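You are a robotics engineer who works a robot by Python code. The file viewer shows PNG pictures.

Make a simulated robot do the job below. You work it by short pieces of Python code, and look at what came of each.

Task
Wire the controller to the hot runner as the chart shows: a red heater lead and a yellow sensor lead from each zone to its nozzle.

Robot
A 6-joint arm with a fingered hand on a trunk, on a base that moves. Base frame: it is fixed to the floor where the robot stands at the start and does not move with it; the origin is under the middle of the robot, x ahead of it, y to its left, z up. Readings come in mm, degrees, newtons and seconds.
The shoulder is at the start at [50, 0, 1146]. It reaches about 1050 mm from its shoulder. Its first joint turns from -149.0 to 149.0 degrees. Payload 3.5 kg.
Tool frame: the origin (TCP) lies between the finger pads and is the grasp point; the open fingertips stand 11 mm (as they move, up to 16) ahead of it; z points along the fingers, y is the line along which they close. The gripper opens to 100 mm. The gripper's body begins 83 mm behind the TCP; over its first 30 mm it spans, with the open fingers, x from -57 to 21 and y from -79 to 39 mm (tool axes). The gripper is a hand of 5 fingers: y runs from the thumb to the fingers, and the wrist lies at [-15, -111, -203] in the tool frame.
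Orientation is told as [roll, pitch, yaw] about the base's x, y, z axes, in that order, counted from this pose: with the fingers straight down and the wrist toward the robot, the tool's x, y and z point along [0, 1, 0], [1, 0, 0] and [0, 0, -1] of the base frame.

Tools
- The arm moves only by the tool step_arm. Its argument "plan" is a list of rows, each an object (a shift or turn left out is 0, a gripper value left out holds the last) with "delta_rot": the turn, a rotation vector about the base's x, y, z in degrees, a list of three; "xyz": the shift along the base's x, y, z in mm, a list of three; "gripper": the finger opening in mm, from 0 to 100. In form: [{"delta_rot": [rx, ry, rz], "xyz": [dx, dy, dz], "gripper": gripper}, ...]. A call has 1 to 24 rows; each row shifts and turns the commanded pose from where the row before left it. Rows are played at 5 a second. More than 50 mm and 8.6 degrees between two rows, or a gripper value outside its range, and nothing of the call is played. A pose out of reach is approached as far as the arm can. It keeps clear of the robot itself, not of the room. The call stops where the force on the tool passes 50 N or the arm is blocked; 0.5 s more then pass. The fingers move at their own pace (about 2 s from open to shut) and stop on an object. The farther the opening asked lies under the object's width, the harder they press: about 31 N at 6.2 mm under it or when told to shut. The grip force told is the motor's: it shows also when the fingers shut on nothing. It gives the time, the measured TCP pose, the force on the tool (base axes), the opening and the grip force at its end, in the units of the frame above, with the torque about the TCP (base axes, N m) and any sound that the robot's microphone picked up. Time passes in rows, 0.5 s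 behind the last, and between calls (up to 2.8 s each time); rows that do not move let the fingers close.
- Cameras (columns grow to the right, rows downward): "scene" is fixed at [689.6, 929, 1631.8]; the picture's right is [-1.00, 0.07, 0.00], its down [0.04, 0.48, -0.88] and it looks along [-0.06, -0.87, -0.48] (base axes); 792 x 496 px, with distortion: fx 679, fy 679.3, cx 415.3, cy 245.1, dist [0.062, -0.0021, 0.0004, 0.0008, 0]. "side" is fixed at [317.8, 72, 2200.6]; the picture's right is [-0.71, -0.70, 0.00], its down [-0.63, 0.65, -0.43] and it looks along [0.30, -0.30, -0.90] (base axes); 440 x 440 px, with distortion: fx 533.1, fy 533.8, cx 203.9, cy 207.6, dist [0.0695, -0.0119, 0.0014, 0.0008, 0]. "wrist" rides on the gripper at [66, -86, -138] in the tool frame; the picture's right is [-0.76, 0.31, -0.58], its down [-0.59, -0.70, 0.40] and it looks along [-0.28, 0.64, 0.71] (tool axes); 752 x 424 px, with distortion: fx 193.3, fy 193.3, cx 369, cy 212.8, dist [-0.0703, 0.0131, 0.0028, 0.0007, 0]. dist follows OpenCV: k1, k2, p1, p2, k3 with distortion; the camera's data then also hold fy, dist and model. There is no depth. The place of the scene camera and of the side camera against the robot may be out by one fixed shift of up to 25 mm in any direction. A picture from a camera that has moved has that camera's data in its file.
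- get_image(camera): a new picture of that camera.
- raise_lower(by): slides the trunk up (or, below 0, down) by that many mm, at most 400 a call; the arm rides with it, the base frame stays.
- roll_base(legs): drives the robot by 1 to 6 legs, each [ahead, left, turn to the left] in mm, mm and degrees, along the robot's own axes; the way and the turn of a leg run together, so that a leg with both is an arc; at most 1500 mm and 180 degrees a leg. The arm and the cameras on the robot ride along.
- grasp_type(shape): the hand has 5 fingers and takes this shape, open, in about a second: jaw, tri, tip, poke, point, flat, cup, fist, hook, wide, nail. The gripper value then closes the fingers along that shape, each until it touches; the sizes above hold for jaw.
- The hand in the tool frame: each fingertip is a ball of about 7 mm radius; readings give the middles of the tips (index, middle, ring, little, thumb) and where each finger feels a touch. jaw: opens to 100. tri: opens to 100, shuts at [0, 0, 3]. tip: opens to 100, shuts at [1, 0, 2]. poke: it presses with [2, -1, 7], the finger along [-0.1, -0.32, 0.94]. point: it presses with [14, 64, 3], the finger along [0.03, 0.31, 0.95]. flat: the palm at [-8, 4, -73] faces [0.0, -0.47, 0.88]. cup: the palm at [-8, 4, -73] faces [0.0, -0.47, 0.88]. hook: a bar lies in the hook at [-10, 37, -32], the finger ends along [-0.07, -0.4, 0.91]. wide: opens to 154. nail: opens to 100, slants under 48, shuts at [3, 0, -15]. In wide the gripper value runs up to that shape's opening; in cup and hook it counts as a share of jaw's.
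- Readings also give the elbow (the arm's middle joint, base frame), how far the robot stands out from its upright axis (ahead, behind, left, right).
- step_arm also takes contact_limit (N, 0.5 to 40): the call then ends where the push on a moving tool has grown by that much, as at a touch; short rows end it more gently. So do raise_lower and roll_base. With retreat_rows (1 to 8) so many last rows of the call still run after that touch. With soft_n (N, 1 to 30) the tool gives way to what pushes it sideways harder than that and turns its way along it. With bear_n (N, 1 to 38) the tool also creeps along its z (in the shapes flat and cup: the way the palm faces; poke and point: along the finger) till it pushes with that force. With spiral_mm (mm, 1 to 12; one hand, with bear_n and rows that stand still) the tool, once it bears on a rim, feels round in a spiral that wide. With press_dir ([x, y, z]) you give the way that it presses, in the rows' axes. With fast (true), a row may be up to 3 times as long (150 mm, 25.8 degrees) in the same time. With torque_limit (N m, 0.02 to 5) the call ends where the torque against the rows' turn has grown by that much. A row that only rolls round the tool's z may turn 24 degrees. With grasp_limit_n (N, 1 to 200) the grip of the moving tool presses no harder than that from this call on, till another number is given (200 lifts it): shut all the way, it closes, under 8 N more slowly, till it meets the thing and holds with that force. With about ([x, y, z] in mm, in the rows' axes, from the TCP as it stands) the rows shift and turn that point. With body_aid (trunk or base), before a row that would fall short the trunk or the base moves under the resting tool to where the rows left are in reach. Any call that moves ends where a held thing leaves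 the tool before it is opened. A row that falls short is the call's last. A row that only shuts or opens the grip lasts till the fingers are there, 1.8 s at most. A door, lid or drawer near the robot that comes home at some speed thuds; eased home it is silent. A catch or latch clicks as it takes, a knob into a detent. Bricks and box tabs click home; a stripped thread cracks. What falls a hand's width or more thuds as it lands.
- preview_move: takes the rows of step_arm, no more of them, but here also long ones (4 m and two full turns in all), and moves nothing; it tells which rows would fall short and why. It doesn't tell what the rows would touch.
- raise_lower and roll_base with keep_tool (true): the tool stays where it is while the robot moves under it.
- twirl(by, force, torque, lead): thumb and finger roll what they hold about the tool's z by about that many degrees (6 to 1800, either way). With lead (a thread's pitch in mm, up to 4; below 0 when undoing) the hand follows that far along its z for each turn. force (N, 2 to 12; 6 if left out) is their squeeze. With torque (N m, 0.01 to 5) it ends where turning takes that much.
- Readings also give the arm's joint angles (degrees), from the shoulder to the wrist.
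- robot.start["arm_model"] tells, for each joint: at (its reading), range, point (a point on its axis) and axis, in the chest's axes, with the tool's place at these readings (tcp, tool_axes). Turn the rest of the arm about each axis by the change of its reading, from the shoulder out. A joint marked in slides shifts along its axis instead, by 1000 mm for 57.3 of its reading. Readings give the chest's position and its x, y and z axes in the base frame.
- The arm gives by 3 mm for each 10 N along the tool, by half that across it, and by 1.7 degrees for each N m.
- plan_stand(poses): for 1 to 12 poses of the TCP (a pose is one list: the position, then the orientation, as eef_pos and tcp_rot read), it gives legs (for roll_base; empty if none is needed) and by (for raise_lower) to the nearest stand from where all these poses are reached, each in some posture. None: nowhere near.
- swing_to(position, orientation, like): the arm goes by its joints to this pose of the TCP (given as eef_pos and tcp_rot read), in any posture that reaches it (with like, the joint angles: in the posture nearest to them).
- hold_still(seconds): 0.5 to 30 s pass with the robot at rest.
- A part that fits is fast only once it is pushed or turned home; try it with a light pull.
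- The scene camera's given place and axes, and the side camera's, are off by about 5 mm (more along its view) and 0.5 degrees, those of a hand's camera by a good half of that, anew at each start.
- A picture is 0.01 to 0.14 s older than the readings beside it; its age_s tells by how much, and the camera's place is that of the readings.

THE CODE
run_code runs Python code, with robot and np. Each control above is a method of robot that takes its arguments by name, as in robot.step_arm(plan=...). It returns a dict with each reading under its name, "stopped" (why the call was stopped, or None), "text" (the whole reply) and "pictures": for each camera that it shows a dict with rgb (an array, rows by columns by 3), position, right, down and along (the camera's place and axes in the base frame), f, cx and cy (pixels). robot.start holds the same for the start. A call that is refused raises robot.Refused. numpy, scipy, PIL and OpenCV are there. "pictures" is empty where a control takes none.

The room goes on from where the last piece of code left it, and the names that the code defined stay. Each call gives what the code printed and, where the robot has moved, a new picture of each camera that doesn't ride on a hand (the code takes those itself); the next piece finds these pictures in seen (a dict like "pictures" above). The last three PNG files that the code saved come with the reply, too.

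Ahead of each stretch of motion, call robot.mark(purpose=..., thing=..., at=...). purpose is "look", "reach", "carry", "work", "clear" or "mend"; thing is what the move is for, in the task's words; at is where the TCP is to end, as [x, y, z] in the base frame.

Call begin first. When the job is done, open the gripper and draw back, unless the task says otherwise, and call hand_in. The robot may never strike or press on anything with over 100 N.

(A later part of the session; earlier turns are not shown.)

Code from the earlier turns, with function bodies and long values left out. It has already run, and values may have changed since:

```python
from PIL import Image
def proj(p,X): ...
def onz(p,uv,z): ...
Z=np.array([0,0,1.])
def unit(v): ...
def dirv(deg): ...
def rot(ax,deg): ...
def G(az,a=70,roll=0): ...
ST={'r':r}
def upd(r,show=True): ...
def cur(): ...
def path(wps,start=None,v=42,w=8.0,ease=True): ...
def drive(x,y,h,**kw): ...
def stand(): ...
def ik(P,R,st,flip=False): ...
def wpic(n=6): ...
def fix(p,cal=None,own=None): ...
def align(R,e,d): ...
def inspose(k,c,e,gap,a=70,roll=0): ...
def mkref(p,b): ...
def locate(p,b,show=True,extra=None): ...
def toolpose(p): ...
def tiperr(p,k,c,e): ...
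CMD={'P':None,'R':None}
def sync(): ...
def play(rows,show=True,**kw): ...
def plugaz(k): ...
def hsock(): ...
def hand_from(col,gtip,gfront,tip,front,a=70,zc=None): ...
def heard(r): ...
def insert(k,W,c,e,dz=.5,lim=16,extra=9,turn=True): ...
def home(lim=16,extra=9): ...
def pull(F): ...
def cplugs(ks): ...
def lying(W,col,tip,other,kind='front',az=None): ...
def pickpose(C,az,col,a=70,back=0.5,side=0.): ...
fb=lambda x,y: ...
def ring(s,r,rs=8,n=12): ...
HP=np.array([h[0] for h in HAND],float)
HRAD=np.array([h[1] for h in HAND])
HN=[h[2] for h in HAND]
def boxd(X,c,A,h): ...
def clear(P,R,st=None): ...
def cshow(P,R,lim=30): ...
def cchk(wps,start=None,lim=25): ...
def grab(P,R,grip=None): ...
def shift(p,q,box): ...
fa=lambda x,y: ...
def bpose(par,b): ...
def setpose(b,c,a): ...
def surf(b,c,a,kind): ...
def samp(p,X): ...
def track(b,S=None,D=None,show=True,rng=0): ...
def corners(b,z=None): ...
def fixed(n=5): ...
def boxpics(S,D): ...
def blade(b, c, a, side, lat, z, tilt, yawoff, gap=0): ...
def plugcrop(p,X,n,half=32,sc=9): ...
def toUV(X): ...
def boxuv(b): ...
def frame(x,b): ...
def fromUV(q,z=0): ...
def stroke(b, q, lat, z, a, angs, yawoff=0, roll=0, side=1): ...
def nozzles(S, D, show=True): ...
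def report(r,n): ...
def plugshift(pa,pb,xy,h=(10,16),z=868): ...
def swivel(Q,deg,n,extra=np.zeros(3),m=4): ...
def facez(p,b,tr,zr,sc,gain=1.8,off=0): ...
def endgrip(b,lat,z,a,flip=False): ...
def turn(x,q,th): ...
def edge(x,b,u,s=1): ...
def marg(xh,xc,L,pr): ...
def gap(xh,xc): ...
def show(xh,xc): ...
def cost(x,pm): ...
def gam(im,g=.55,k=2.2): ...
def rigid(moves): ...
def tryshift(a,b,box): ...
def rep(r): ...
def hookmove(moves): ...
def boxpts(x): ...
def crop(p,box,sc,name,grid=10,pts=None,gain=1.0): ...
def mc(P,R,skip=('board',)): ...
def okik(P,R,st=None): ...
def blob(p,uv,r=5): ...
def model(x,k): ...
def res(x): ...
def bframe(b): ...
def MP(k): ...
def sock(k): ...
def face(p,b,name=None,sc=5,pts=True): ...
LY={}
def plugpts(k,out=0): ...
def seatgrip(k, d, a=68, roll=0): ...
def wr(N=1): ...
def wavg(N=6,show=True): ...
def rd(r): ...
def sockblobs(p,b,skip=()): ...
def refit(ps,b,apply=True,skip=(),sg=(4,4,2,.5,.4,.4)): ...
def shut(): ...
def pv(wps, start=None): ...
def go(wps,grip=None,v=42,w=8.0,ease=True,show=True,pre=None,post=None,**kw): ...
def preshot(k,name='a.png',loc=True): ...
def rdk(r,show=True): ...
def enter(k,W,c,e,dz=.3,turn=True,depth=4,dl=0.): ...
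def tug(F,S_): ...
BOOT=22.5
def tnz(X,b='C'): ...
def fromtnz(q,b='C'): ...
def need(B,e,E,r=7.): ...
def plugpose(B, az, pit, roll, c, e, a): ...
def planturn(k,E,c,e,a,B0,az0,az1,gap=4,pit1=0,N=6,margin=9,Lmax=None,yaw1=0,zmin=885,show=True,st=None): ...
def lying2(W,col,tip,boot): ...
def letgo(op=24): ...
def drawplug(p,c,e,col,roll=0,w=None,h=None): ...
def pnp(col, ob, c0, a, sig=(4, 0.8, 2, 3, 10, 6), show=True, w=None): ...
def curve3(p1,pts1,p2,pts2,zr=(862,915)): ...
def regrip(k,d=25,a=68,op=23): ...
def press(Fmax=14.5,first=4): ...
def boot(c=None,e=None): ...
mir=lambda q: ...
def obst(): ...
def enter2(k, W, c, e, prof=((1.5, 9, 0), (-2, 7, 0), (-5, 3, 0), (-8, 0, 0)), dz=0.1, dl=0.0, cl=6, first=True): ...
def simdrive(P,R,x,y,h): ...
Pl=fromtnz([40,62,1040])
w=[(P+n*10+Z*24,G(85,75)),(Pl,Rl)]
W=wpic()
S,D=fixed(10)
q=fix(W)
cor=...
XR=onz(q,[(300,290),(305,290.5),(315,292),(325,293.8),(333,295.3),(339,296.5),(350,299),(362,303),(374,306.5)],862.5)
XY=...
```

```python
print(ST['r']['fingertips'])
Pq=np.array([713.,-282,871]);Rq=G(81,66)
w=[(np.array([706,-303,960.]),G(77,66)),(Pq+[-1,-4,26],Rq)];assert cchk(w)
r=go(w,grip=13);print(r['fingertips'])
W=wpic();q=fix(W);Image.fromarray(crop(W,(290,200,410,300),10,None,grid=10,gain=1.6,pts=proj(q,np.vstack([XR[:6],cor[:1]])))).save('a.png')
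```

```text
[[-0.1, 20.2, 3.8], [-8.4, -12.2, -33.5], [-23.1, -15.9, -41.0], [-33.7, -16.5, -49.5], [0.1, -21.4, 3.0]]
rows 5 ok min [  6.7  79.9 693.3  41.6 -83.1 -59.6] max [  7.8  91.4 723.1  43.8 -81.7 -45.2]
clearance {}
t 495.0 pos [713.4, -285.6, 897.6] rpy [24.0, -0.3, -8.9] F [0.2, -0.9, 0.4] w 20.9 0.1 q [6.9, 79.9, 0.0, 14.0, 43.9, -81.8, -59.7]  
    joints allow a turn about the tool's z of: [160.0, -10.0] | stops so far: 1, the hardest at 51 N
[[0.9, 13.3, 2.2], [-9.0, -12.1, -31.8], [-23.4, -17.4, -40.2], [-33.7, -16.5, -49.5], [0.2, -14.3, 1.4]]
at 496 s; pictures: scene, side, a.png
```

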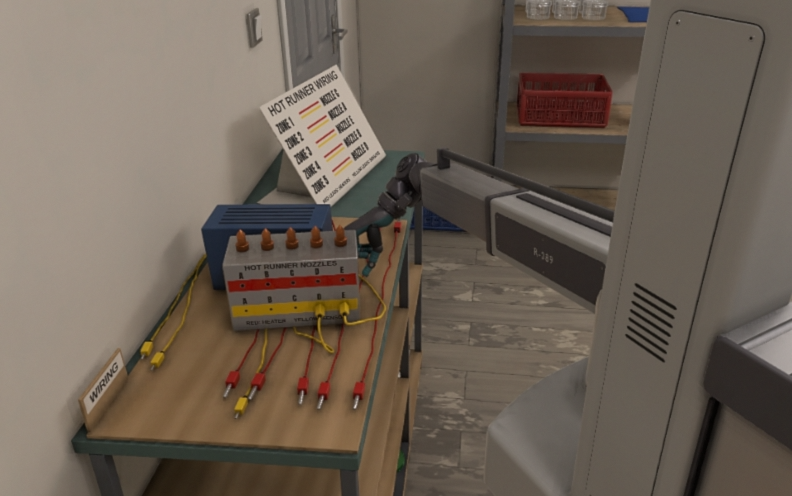

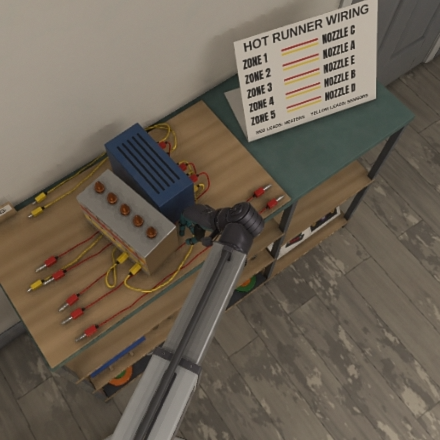

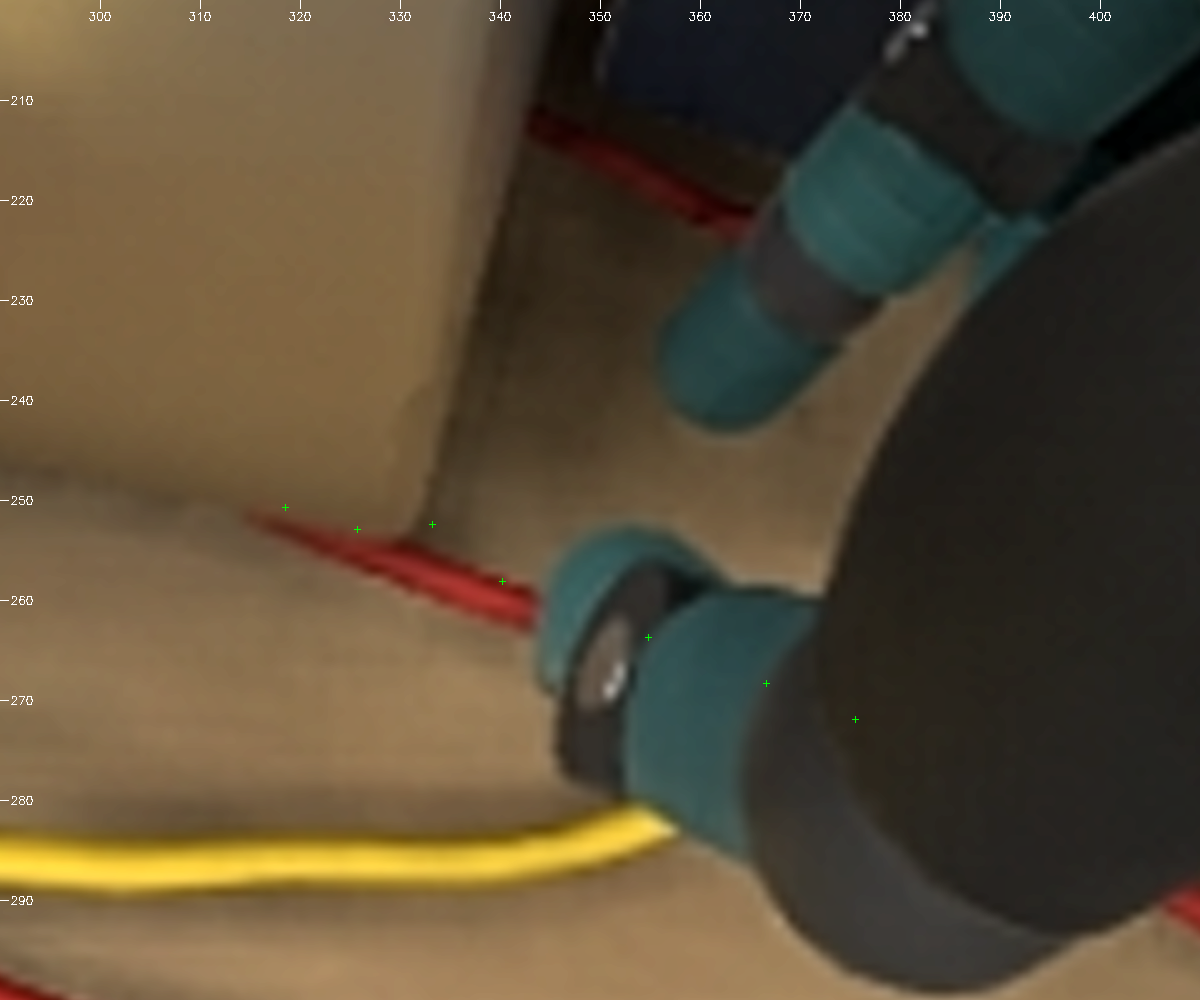

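```python
X2=onz(q,[(325,254.3),(332,256.7),(340,260.1)],862.3);print(X2.round(1),onz(q,[(340,286),(355,282)],864).round(1))
d_=unit(X2[-1]-X2[0]);Cq=X2[-1]+d_*11.5;print(Cq,np.degrees(np.arctan2(-d_[1],-d_[0])))
Pq=Cq-dirv(81)*1.3-Rq[:,1]*.8;Pq[2]=868.2
r=go([(Pq+Z*8,Rq),(Pq,Rq)],v=9,contact_limit=4)
r=upd(robot.step_arm(plan=[{},{},{'gripper':0},{},{}],bear_n=5,press_dir=[0,0,-1]));sync();print(r['fingertips'])
W=wpic();Image.fromarray(crop(W,(300,200,400,280),12,None,grid=10,gain=1.8)).save('a.png')
```

```text
[[ 714.4 -253.6  862.3]
 [ 713.8 -261.1  862.3]
 [ 712.4 -269.9  862.3]] [[ 686.6 -276.4  864. ]
 [ 693.7 -289.3  864. ]]
[ 711.  -281.3  862.3] 82.9844327265285
t 500.3 pos [709.7, -281.6, 871.5] rpy [24.0, -0.2, -8.9] F [-1.0, -0.9, 2.6] w 22.1 0.0 q [7.0, 77.8, 0.0, 14.0, 44.1, -80.4, -61.2] STOP: stopped in row 5: the force on the tool changed by as much as was asked; the commanded pose now lies on the row's line, as far along as the tool got
    touch: [-, -, -, -, [-5.2, -14.3, 11.2]] | joints allow a turn about the tool's z of: [160.0, -10.0] | stops so far: 1, the hardest at 51 N | stopped in row 5: the force on the tool changed by as much as was asked; the commanded pose now lies on the row's line, as far along as the tool got
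t 506.7 pos [709.8, -280.9, 870.6] rpy [24.0, -0.3, -8.9] F [-0.7, -0.4, 4.3] w 12.5 0.1 q [7.1, 77.7, 0.0, 14.0, 44.0, -80.4, -61.3]  
    mean force: [-1.04, -0.46, 3.74] | touch: [-, -, -, -, [-2.9, -5.4, 11.8]] | joints allow a turn about the tool's z of: [160.0, -10.0] | stops so far: 1, the hardest at 51 N
[[0.7, 15.5, 2.8], [-9.8, -10.5, -31.6], [-23.0, -16.0, -41.8], [-33.7, -16.5, -49.5], [2.0, -4.0, 2.9]]
at 507 s; pictures: scene, side, a.png
```

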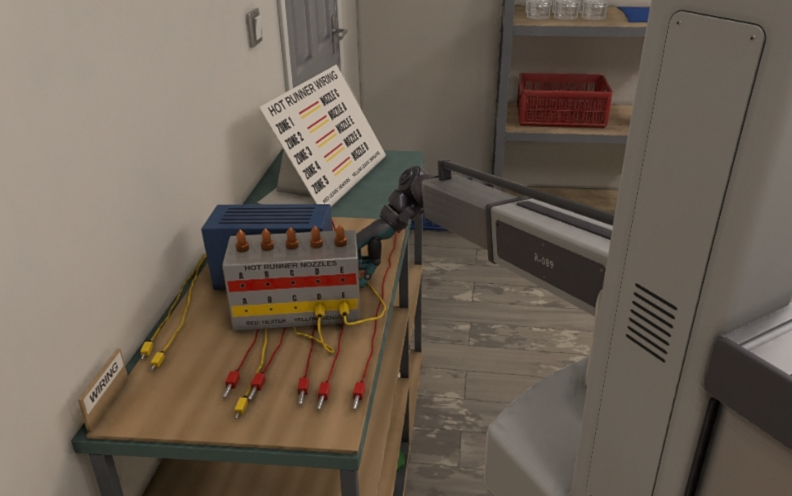

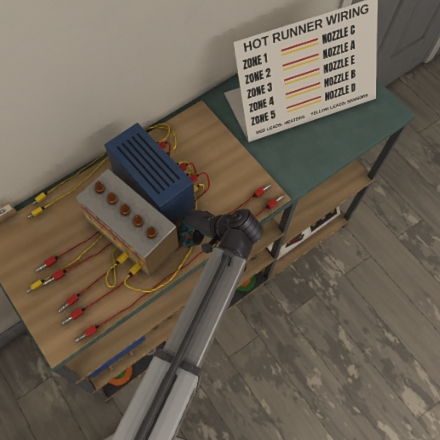

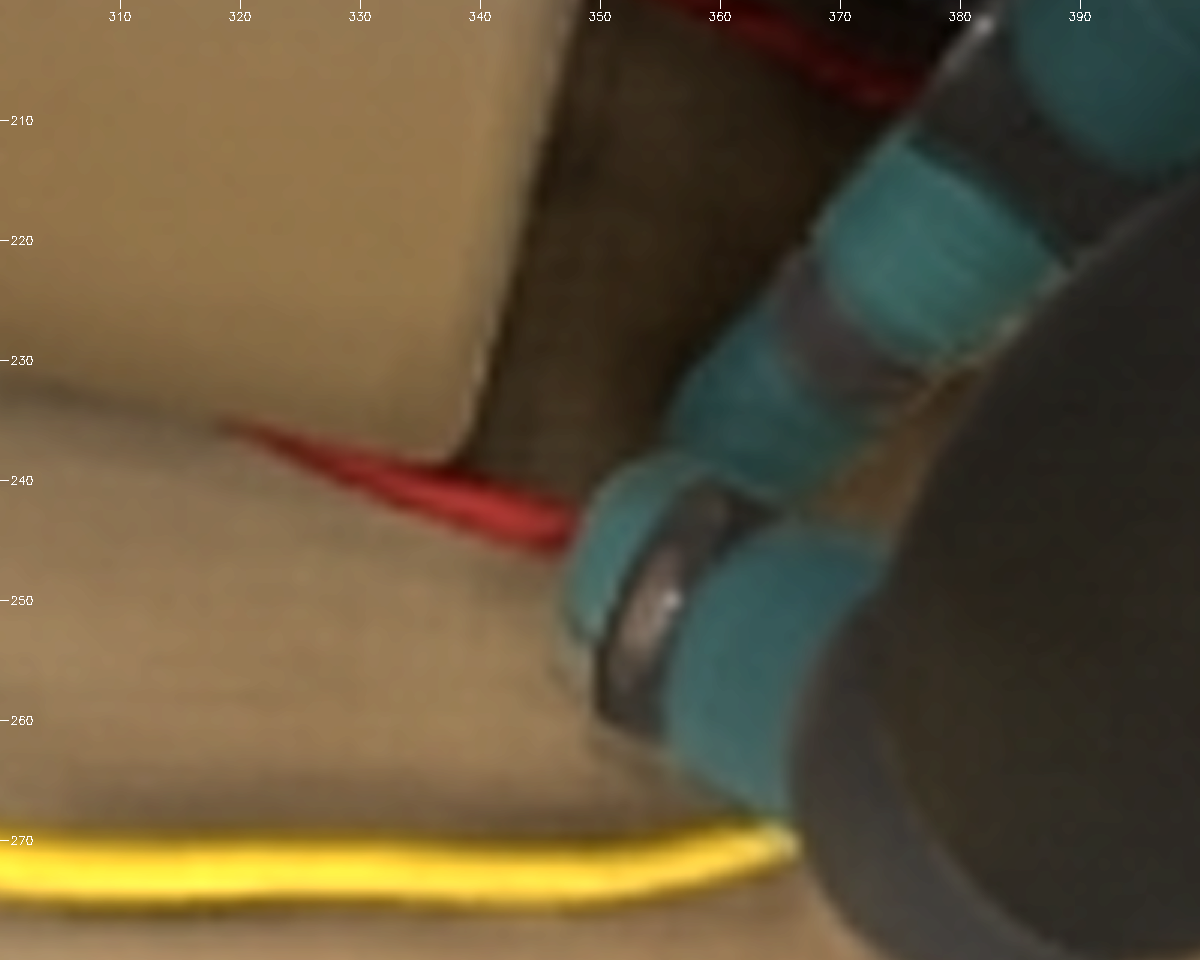

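```python
print(r['text'])
P,R=cur();ft=np.array(r['fingertips']);print('index',P+R@ft[0],'thumb',P+R@ft[4])
X3=onz(fix(W),[(332,240.3),(340,242.5),(346,244)],862.3);print(X3, [(R.T@(x-P)).round(1) for x in X3])
```

```text
t: 506.7
eef_pos: [709.8, -280.9, 870.6]
tcp_rot: [24.0, -0.3, -8.9]
force: [-0.7, -0.4, 4.3]
mean force: [-1.04, -0.46, 3.74]
moment: [0.0, 0.06, 0.03]
grip_width: 12.5
grasp_force: 0.1
shape: tip
fingertips: [[0.7, 15.5, 2.8], [-9.8, -10.5, -31.6], [-23.0, -16.0, -41.8], [-33.7, -16.5, -49.5], [2.0, -4.0, 2.9]]
touch: [-, -, -, -, [-2.9, -5.4, 11.8]]
joint angles: [7.1, 77.7, 0.0, 14.0, 44.0, -80.4, -61.3]
elbow: [549.8, -267.0, 1069.6]
joints allow a turn about the tool's z of: [160.0, -10.0]
trunk travel left (down, up): [-699.0, 11.0]
robot x, y, heading: [316.1, 345.1, -62.5]
stands out: [827.0, 322.0, 310.0, 310.0]
chest position: [313.3, 348.9, 1203.3]
chest axes: [[0.4616, -0.8871, 0.0006], [0.8871, 0.4616, -0.0004], [0.0001, 0.0008, 1.0]]
stops so far: 1, the hardest at 51 N
index [ 725.4 -281.5  868.4] thumb [ 706.3 -277.3  868.7]
[[ 714.1 -255.6  862.3]
 [ 714.  -263.3  862.3]
 [ 714.1 -268.9  862.3]] [array([20. ,  0.3, 18. ]), array([13.1,  1.4, 14.9]), array([ 8. ,  2.4, 12.7])]
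at 507 s; pictures: none, as the robot has not moved
```

```python
Tb=P+R@ft[4];Mr=rot(dirv(81),6);dP=Tb+Mr@(P-Tb)-P
r=play([{'xyz':(dP-Z*.5).tolist(),'delta_rot':(dirv(81)*6).tolist(),'gripper':0},{},{},{},{}]);print(r['fingertips'])
W=wpic();Image.fromarray(crop(W,(300,200,400,280),12,None,grid=10,gain=1.8)).save('a.png')
```

```text
t 508.3 pos [710.7, -280.8, 871.0] rpy [24.0, 5.8, -8.9] F [-0.9, 1.1, 2.9] w 9.7 0.0 q [5.7, 78.7, 0.0, 14.4, 38.5, -81.7, -56.9] STOP: stopped in row 3: the held thing left the tool; the commanded pose is now the measured one
    mean force: [-0.07, 0.89, 5.14] | touch: [[-4.9, 17.3, 8.7], -, -, -, -] | joints allow a turn about the tool's z of: [160.0, -10.0] | stops so far: 1, the hardest at 51 N | stopped in row 3: the held thing left the tool; the commanded pose is now the measured one
[[1.0, 12.8, 3.3], [-9.5, -12.7, -34.9], [-24.4, -16.8, -41.3], [-33.7, -16.5, -49.5], [2.9, -1.9, 3.0]]
at 509 s; pictures: scene, side, a.png
```

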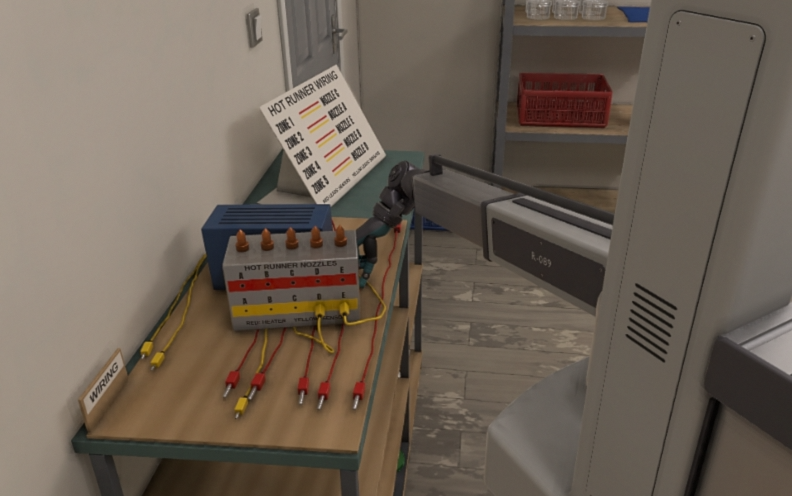

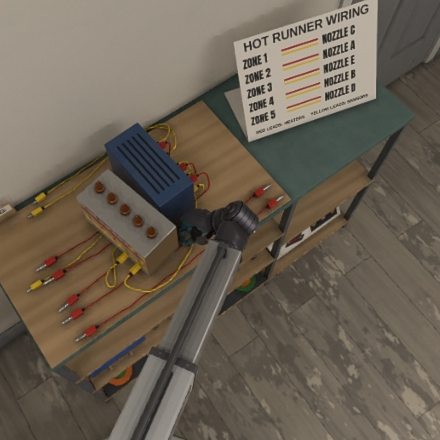

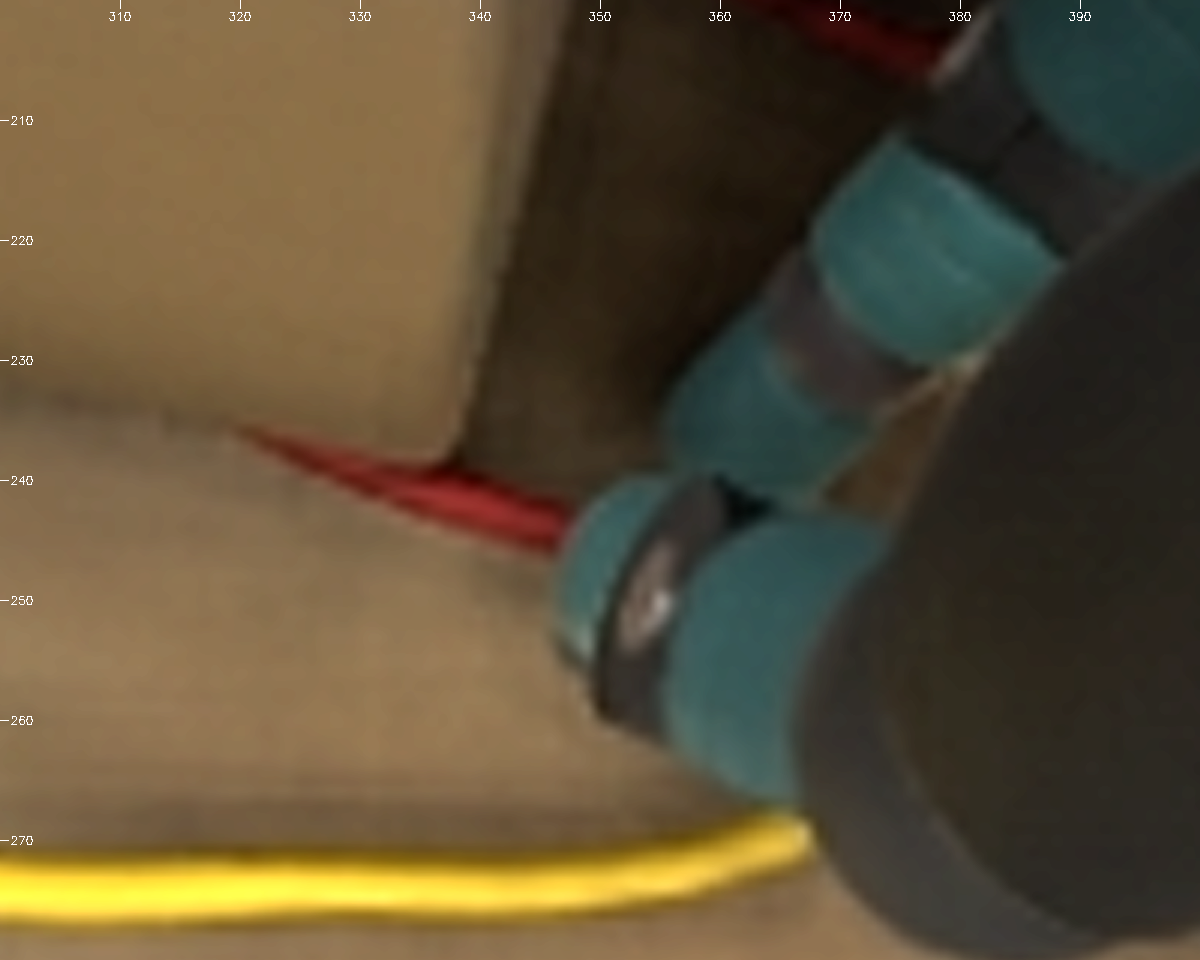

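```python
r=play([{'gripper':0},{},{}]);print(r['fingertips'])
P,R=cur();ft=np.array(r['fingertips']);print('index',P+R@ft[0],'thumb',P+R@ft[4])
W=wpic();Image.fromarray(crop(W,(300,200,400,280),12,None,grid=10,gain=1.8)).save('a.png')
S,D=fixed(10);Image.fromarray(np.hstack([crop(S,(345,245,395,305),13,None,grid=10,gain=1.8),crop(D,(165,210,215,270),13,None,grid=10,gain=1.6)])).save('b.png')
```

```text
t 509.7 pos [711.2, -281.0, 870.7] rpy [23.9, 5.8, -8.9] F [0.7, -0.7, 1.4] w 1.5 0.1 q [5.6, 78.7, 0.0, 14.4, 38.5, -81.6, -56.9]  
    mean force: [-0.32, 0.14, 2.79] | touch: [-, -, -, -, [-1.4, 0.4, 7.9]] | joints allow a turn about the tool's z of: [160.0, -10.0] | stops so far: 1, the hardest at 51 N
[[1.0, 11.3, 2.3], [-9.0, -12.8, -33.9], [-24.4, -16.8, -41.3], [-33.7, -16.5, -49.5], [2.9, -1.9, 3.0]]
index [ 722.4 -280.9  867.9] thumb [ 709.8 -276.9  869.3]
at 510 s; pictures: scene, side, a.png, b.png
```

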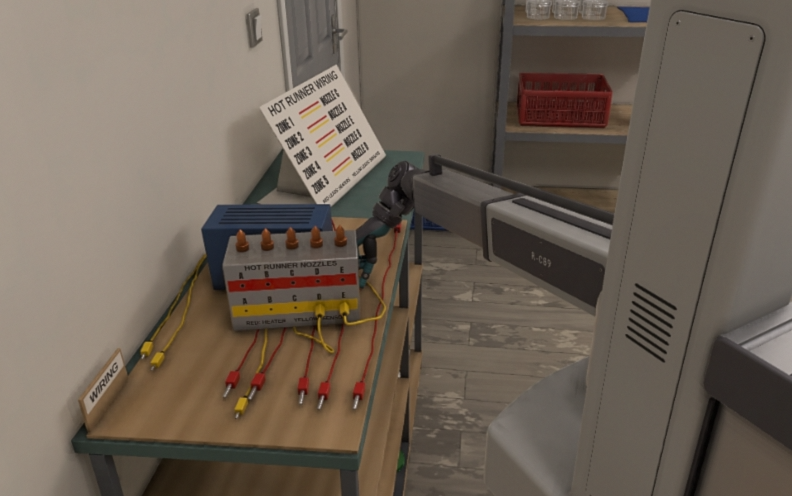

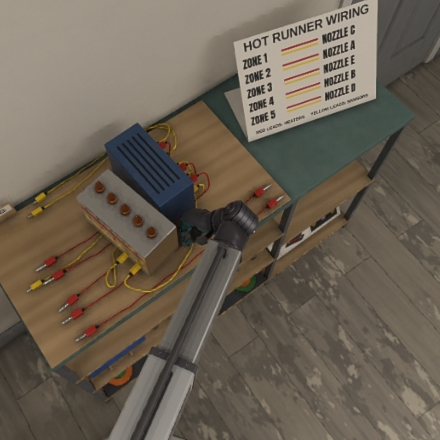

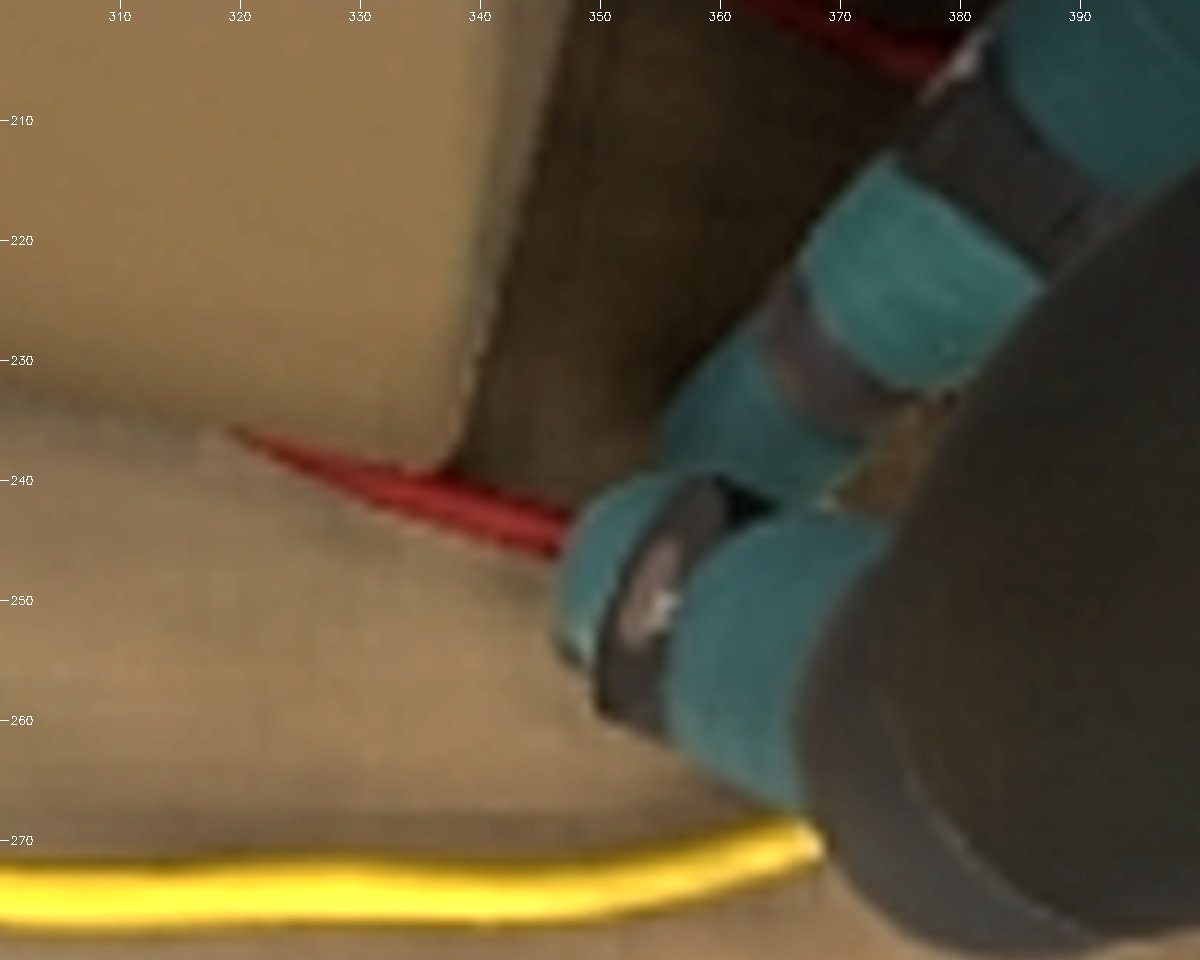

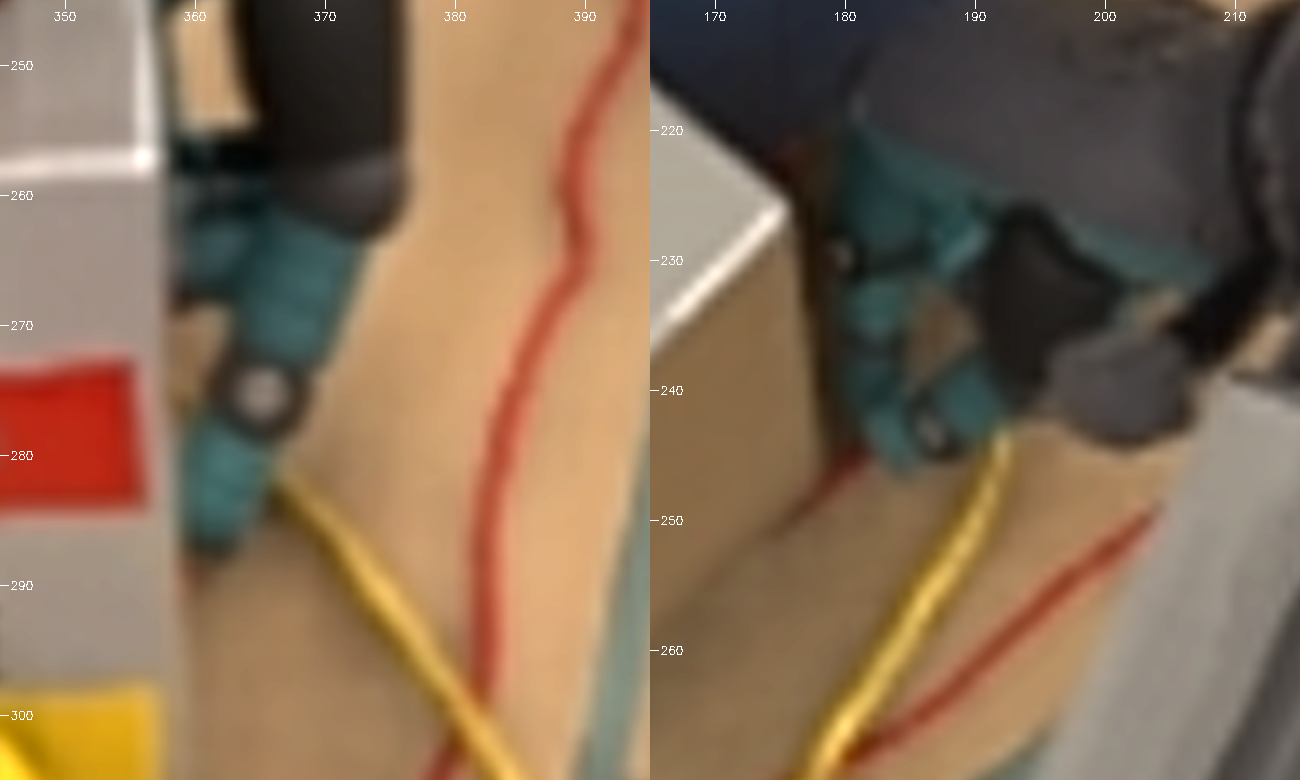

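```python
E4=np.array([715.,-253,862.5]);F4=np.array([744.,-149,862.5])
def pullpose(Ea,L,azp,z,azt,a,roll=0,c=np.array([7.,4,6])):
    h=np.sqrt(L**2-(z-Ea[2])**2);B=Ea+dirv(azp)*h;B[2]=z;R_=G(azt,a,roll);return B+dirv(azt)*BOOT-R_@c,R_
for st in [(330,150,-62.5,1203),(320,170,-62.5,1203),(335,190,-62.5,1203)]:
    print(st,toUV(np.array([st[0],st[1],0])))
    L_=[('pick',)+pickpose([671.5,-530.2,868],-100,'R',78,back=8)]
    for azp,azt,a_,ro in ((-150,-140,78,0),(-150,-148,78,15),(-160,-150,78,15),(-160,-155,78,25)):
        L_+=[('s%d/%d/%d'%(azp,azt,ro),)+pullpose(E4,266,azp,885,azt,a_,ro),('e%d/%d/%d'%(azp,azt,ro),)+pullpose(F4,372,azp,890,azt,a_,ro)]
    L_+=[('Z3',)+inspose('C_R2',np.array([7.,4,6]),unit([.98,0,.21]),7,78),('Z5',)+inspose('C_R4',np.array([7.,4,6]),unit([.95,0,.31]),7,72),('R5',)+pickpose([622,-529,868],-98,'R',72,back=8)]
    for nm,P_,R_ in L_: print('  ',nm,P_.round(),ik(P_,R_,st).round())
```

```text
(330, 150, -62.5, 1203) [302.  200.2]
   pick [ 673. -521.  874.] [  -9.   80.  747.  -33. -100.  141.]
   s-150/-140/0 [ 477. -398.  889.] [   4.   79.  612.  -21. -112.  166.]
   e-150/-140/0 [ 414. -347.  894.] [   8.   78.  542.  -23. -109.  162.]
   s-150/-148/15 [ 475. -395.  890.] [   6.   80.  563.  -14. -101.  174.]
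   e-150/-148/15 [ 412. -344.  895.] [ 11.  79. 494. -15. -99. 170.]
   s-160/-150/15 [ 455. -353.  890.] [   7.   79.  519.  -13. -100.  176.]
   e-160/-150/15 [ 384. -285.  895.] [ 12.  78. 434. -15. -97. 171.]
   s-160/-155/25 [ 454. -351.  891.] [   8.   79.  484.  -11.  -91. -178.]
   e-160/-155/25 [ 383. -284.  896.] [ 14.  78. 399. -12. -89. 176.]
   Z3 [ 876. -444.  967.] [ -7.  87. 721.  37. -72. -52.]
   Z5 [ 966. -454.  964.] [-11.  86. 798.  39. -73. -47.]
   R5 [ 623. -520.  874.] [ -7.  78. 700. -38. -94. 141.]
(320, 170, -62.5, 1203) [289.  218.3]
   pick [ 673. -521.  874.] [  -9.   80.  769.  -33. -101.  140.]
   s-150/-140/0 [ 477. -398.  889.] [   4.   79.  634.  -21. -112.  165.]
   e-150/-140/0 [ 414. -347.  894.] [   8.   78.  563.  -23. -110.  162.]
   s-150/-148/15 [ 475. -395.  890.] [   6.   81.  585.  -14. -101.  175.]
   e-150/-148/15 [ 412. -344.  895.] [ 11.  80. 516. -15. -99. 170.]
   s-160/-150/15 [ 455. -353.  890.] [   7.   80.  541.  -13. -101.  176.]
   e-160/-150/15 [ 384. -285.  895.] [ 12.  79. 455. -15. -98. 171.]
   s-160/-155/25 [ 454. -351.  891.] [   7.   80.  505.  -11.  -92. -178.]
   e-160/-155/25 [ 383. -284.  896.] [ 13.  79. 420. -12. -89. 177.]
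   Z3 [ 876. -444.  967.] [ -7.  87. 743.  37. -72. -52.]
   Z5 [ 966. -454.  964.] [-11.  86. 820.  39. -73. -47.]
   R5 [ 623. -520.  874.] [ -7.  79. 722. -38. -94. 141.]
(335, 190, -62.5, 1203) [300.6 240.5]
   pick [ 673. -521.  874.] [  -7.   80.  776.  -34. -100.  139.]
   s-150/-140/0 [ 477. -398.  889.] [   6.   79.  646.  -22. -112.  163.]
   e-150/-140/0 [ 414. -347.  894.] [  10.   79.  577.  -24. -109.  160.]
   s-150/-148/15 [ 475. -395.  890.] [   8.   81.  598.  -14. -101.  172.]
   e-150/-148/15 [ 412. -344.  895.] [ 13.  80. 531. -16. -99. 168.]
   s-160/-150/15 [ 455. -353.  890.] [   9.   80.  555.  -14. -100.  174.]
   e-160/-150/15 [ 384. -285.  895.] [ 14.  79. 471. -16. -98. 169.]
   s-160/-155/25 [ 454. -351.  891.] [ 10.  80. 519. -11. -92. 180.]
   e-160/-155/25 [ 383. -284.  896.] [ 16.  79. 436. -12. -89. 174.]
   Z3 [ 876. -444.  967.] [ -5.  87. 752.  37. -74. -54.]
   Z5 [ 966. -454.  964.] [ -9.  86. 827.  40. -74. -48.]
   R5 [ 623. -520.  874.] [ -5.  79. 730. -38. -93. 139.]
at 510 s; pictures: none, as the robot has not moved
```

```python
A=77;Ph,Rh=pickpose(LY['R4'][0],-99,'R',A,back=9);Ph=Ph+Z*24
P,R=cur();Pl=np.array([668,-305,965.]);Rl=G(25,72)
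w=[(P+[-3,-3,22],G(78,67,3)),(Pl,Rl)];print(cchk(w),pv(w))
simdrive(Pl,Rl,332,152,-62.5)
robot.mark(purpose='mend',thing='red heater lead caught under the hot runner: take its plug instead',at=(Ph-Z*24).tolist())
rows,_,_=path(w,(CMD['P'],CMD['R']));rows[0]['gripper']=8;rows[2]['gripper']=27
r=play(rows)
r=drive(332,152,-62.5);sync()
P,R=cur();w=[((P+Ph)/2+[0,0,22],G(-45,A)),(Ph,Rh)];print(cchk(w),pv(w))
```

```text
rows 9 ok min [  5.4  78.7 582.8  21.6 -81.6 -56.8] max [  7.4  85.1 730.4  40.6 -49.4  -6.1]
clearance {'H': (22, 'pip', 0), 'C': (22, 'kn', 0), 'board': (17, 'thumb', 0)}
True (True, 'every row is in reach')
end [ 686. -502.  965.] az 25.0 {}
t 512.5 pos [668.3, -304.8, 963.9] rpy [18.1, -0.5, -65.1] F [-0.6, -0.3, 0.0] w 25.2 0.0 q [6.0, 84.8, 0.0, 6.0, 22.2, -48.9, -6.7]  
    joints allow a turn about the tool's z of: [130.0, -130.0] | stops so far: 1, the hardest at 51 N
t 514.1 pos [685.4, -500.5, 963.6] rpy [18.2, -0.2, -64.9] F [-0.5, 0.1, -0.9] w 25.2 0.0 q [6.0, 84.8, 0.0, 6.0, 22.3, -49.2, -6.7]  
    stops so far: 1, the hardest at 51 N
base (332.2, 153.5, -62.50991173399408, 1203.0)
rows 17 ok min [ -10.2   81.4  566.2  -39.2 -100.8   -6.6] max [  5.9  85.  739.4  22.2 -45.3 139.4]
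clearance {}
True (True, 'every row is in reach')
at 514 s; pictures: scene, side
```

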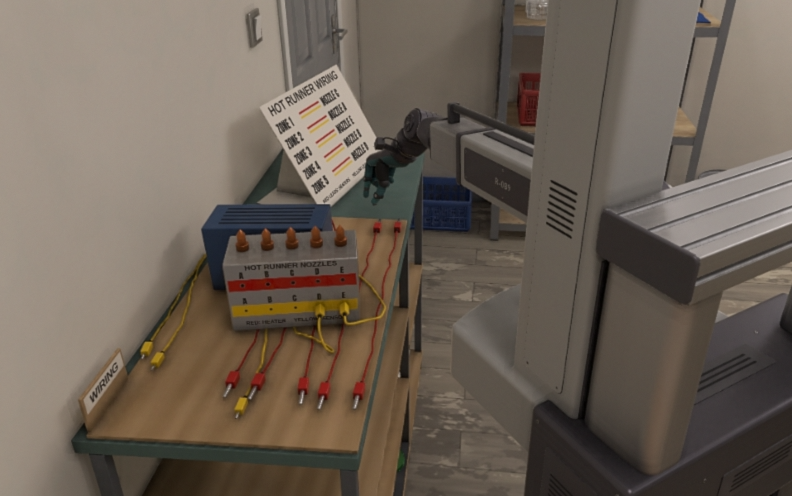

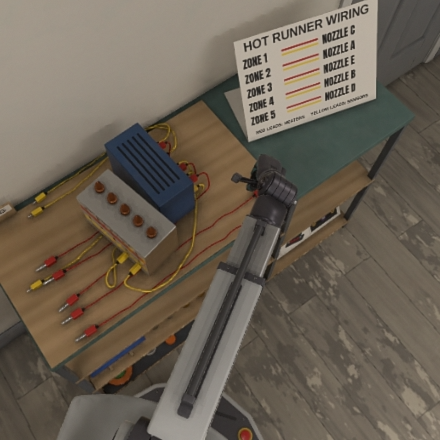

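```python
W0=wpic();Image.fromarray(crop(W0,(60,30,460,330),3.4,None,grid=20,gain=1.6)).save('b.png')
robot.mark(purpose='reach',thing='red heater plug for controller zone 3',at=(Ph-Z*24).tolist())
r=go(w)
W=wpic();Image.fromarray(crop(W,(290,205,390,280),12,None,grid=5,gain=1.5)).save('a.png')
```

```text
t 518.0 pos [673.0, -521.2, 896.9] rpy [13.3, 0.0, 170.8] F [0.5, -0.8, 0.6] w 25.6 0.1 q [-9.3, 81.3, 0.0, 14.9, -34.0, -100.6, 139.7]  
    joints allow a turn about the tool's z of: [40.0, -300.0] | stops so far: 1, the hardest at 51 N
at 518 s; pictures: scene, side, b.png, a.png
```

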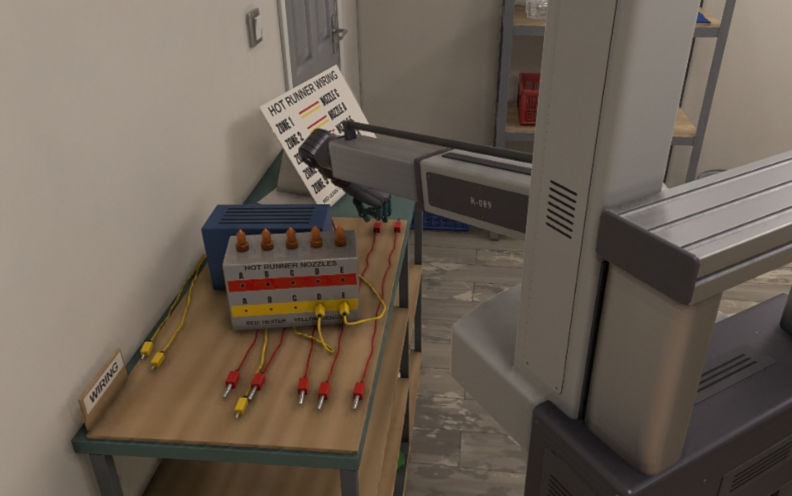

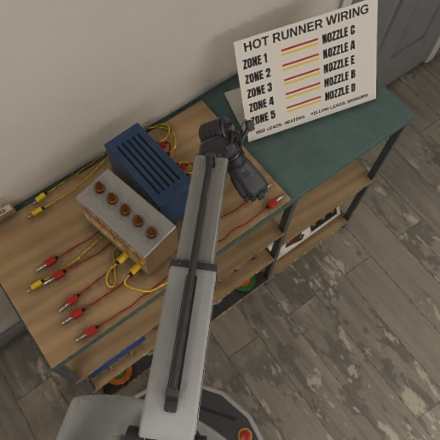

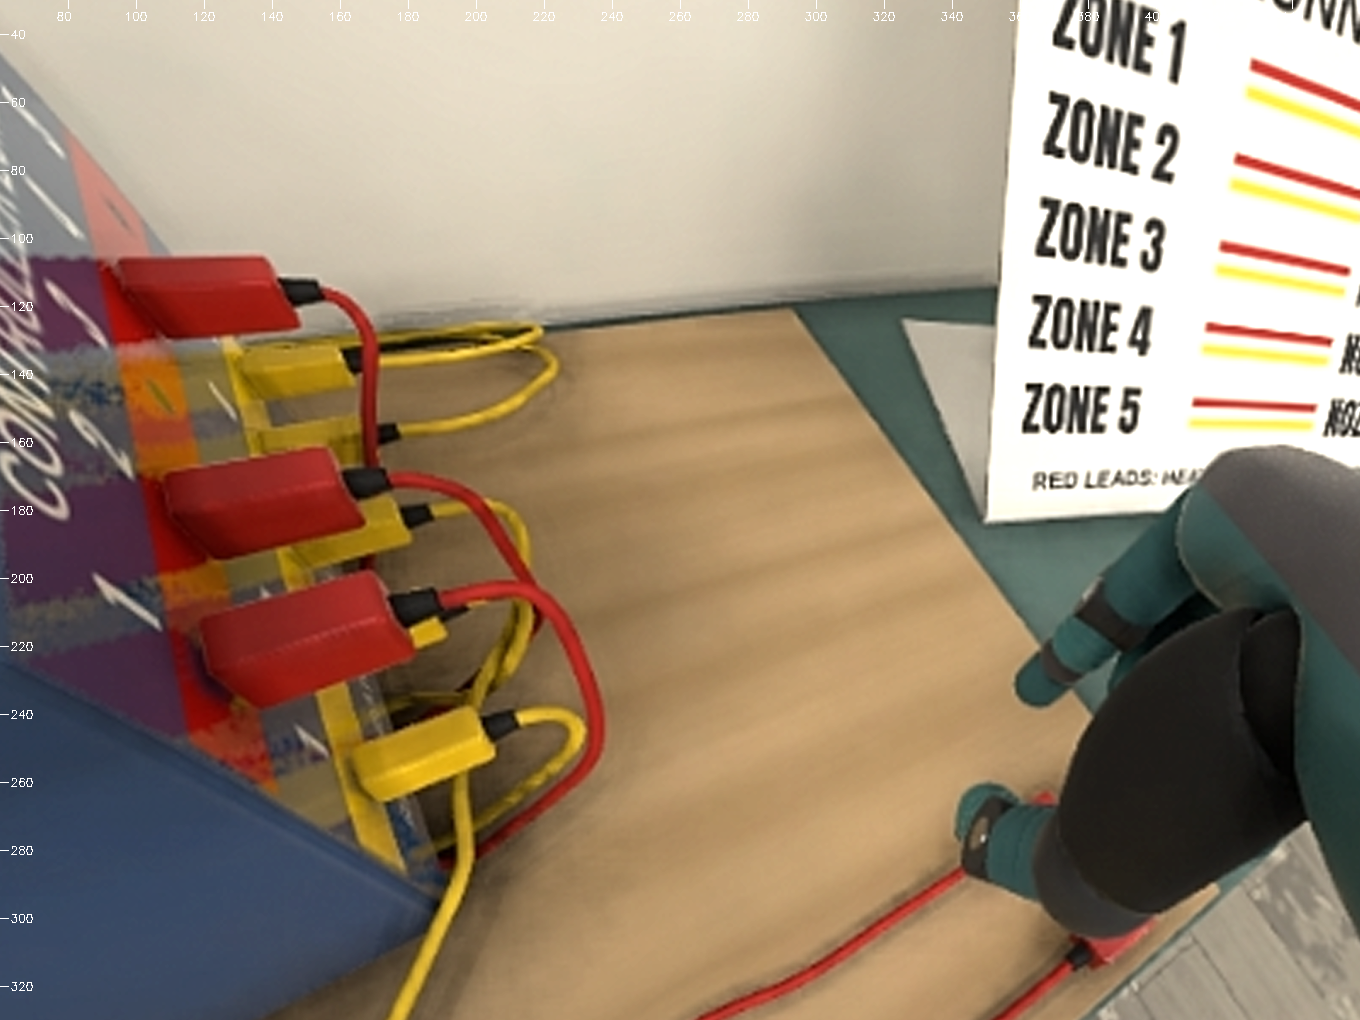

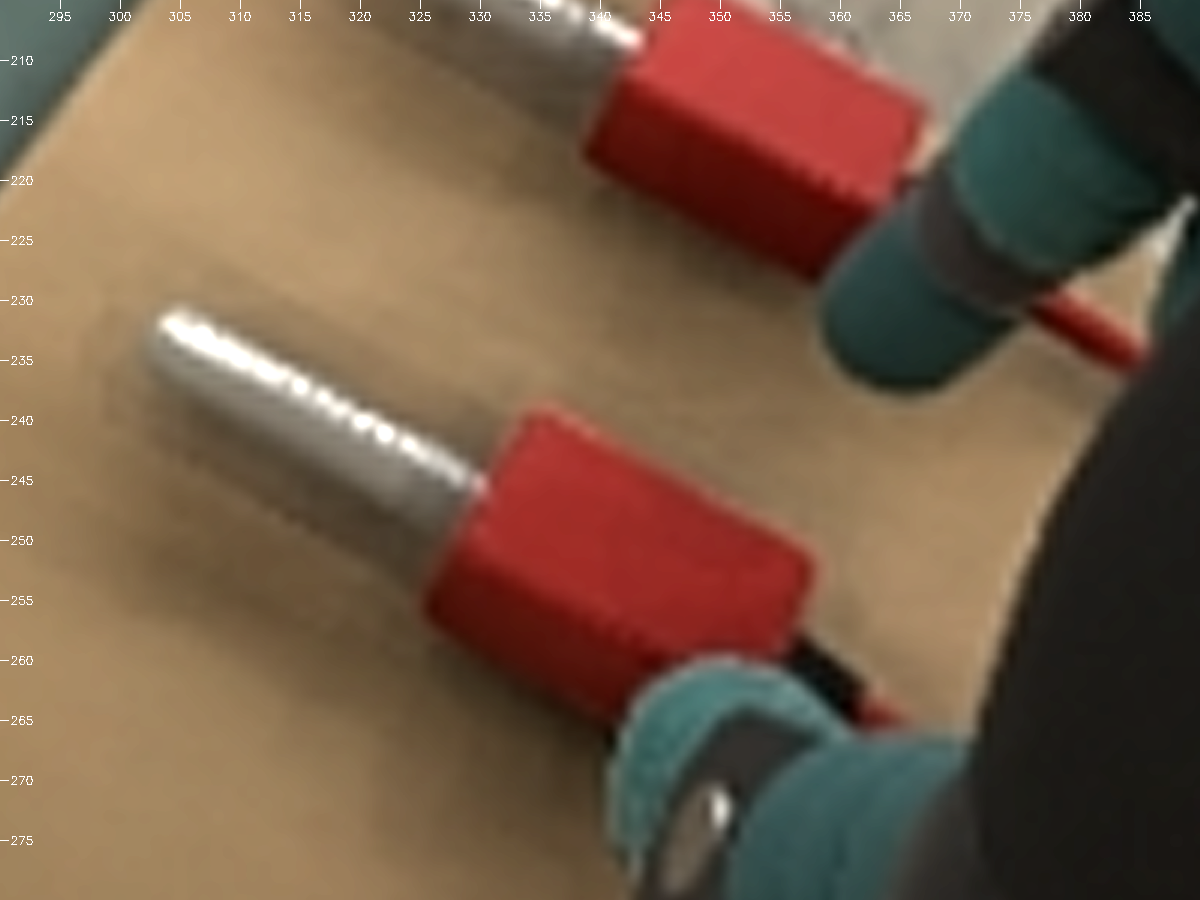

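```python
C,az=lying2(W,'R',(302.3,232.3),(361.5,264));LY['R4']=(C,az)
Pp,Rp=pickpose(C,az+1,'R',A,back=9);Pp[2]=872.2
r=go([(Pp+Z*10,Rp),(Pp,Rp)],v=14,contact_limit=8)
W=shut();Image.fromarray(crop(W,(302,205,382,260),14,None,grid=5,gain=1.5)).save('a.png')
```

```text
plug [ 672.  -531.9  868.5] az -99.7 len 66.6 boot [-196.  147.  868.]
t 519.5 pos [674.9, -523.2, 872.5] rpy [12.8, -0.1, 171.5] F [-0.2, 0.2, 0.2] w 25.6 0.1 q [-9.1, 79.4, 0.0, 15.3, -33.8, -99.0, 139.9]  
    joints allow a turn about the tool's z of: [40.0, -120.0] | stops so far: 1, the hardest at 51 N
t 521.2 pos [674.8, -523.0, 873.0] rpy [12.8, -0.1, 171.4] F [0.1, 1.0, 0.4] w 15.2 31.1 q [-9.1, 79.4, 0.0, 15.3, -33.8, -99.0, 140.0]  
    mean force: [0.38, 0.35, 0.32] | touch: [[2.3, 9.0, 2.1], -, -, -, [-6.5, -3.1, 0.1]] | joints allow a turn about the tool's z of: [40.0, -120.0] | stops so far: 1, the hardest at 51 N
[[3.4, 9.3, 1.7], [-9.1, -11.7, -38.4], [-23.7, -18.1, -45.9], [-30.8, -16.6, -56.3], [-9.2, -7.5, 0.3]]
at 521 s; pictures: scene, side, a.png
```

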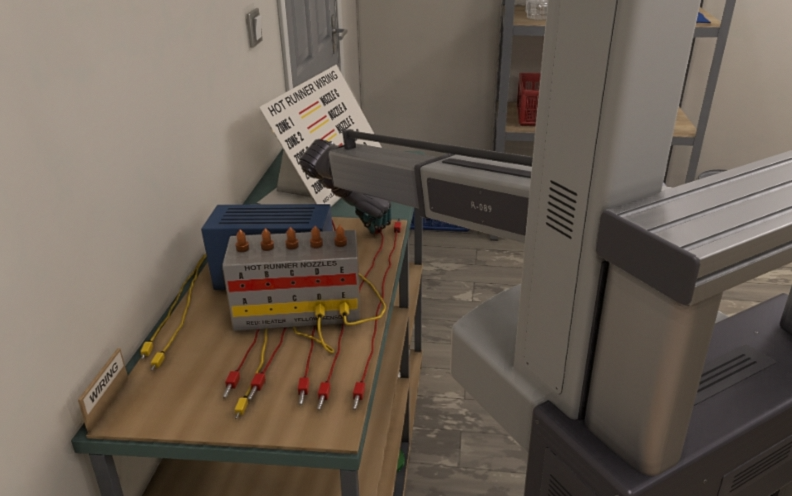

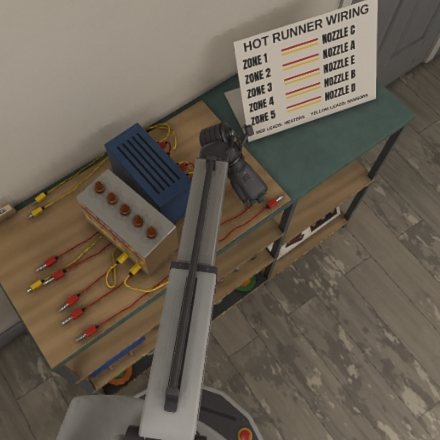

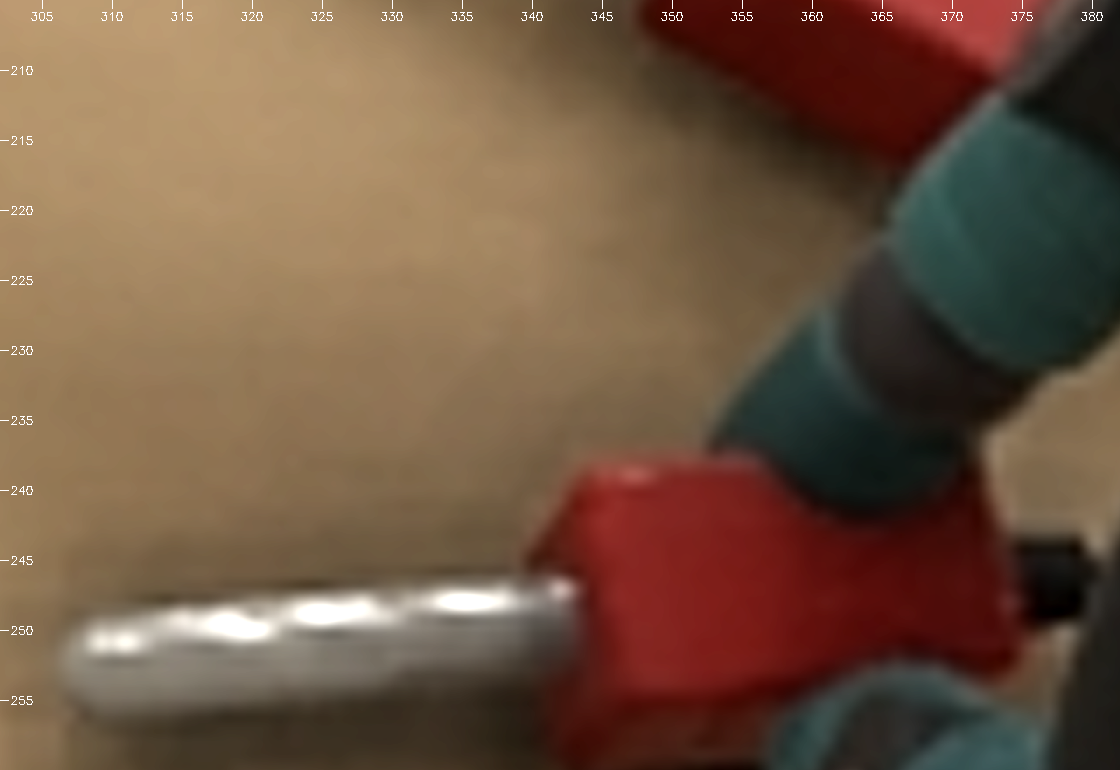

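```python
robot.mark(purpose='mend',thing='red heater plug twisted in the pinch',at=Pp.tolist())
r=play([{'gripper':30},{}]);print(r['fingertips'])
W=wpic();Image.fromarray(crop(W,(295,205,395,280),12,None,grid=5,gain=1.5)).save('a.png')
```

```text
t 523.1 pos [674.9, -523.1, 872.5] rpy [12.8, -0.1, 171.5] F [-0.1, 0.0, 0.1] w 30.2 0.1 q [-9.1, 79.4, 0.0, 15.3, -33.8, -99.0, 139.9]  
    mean force: [0.3, 0.0, 0.14] | joints allow a turn about the tool's z of: [40.0, -120.0] | stops so far: 1, the hardest at 51 N
[[0.2, 22.7, 4.5], [-8.6, -11.0, -32.1], [-23.2, -17.2, -41.0], [-33.1, -16.0, -48.6], [-0.2, -22.7, 2.9]]
at 523 s; pictures: scene, side, a.png
```

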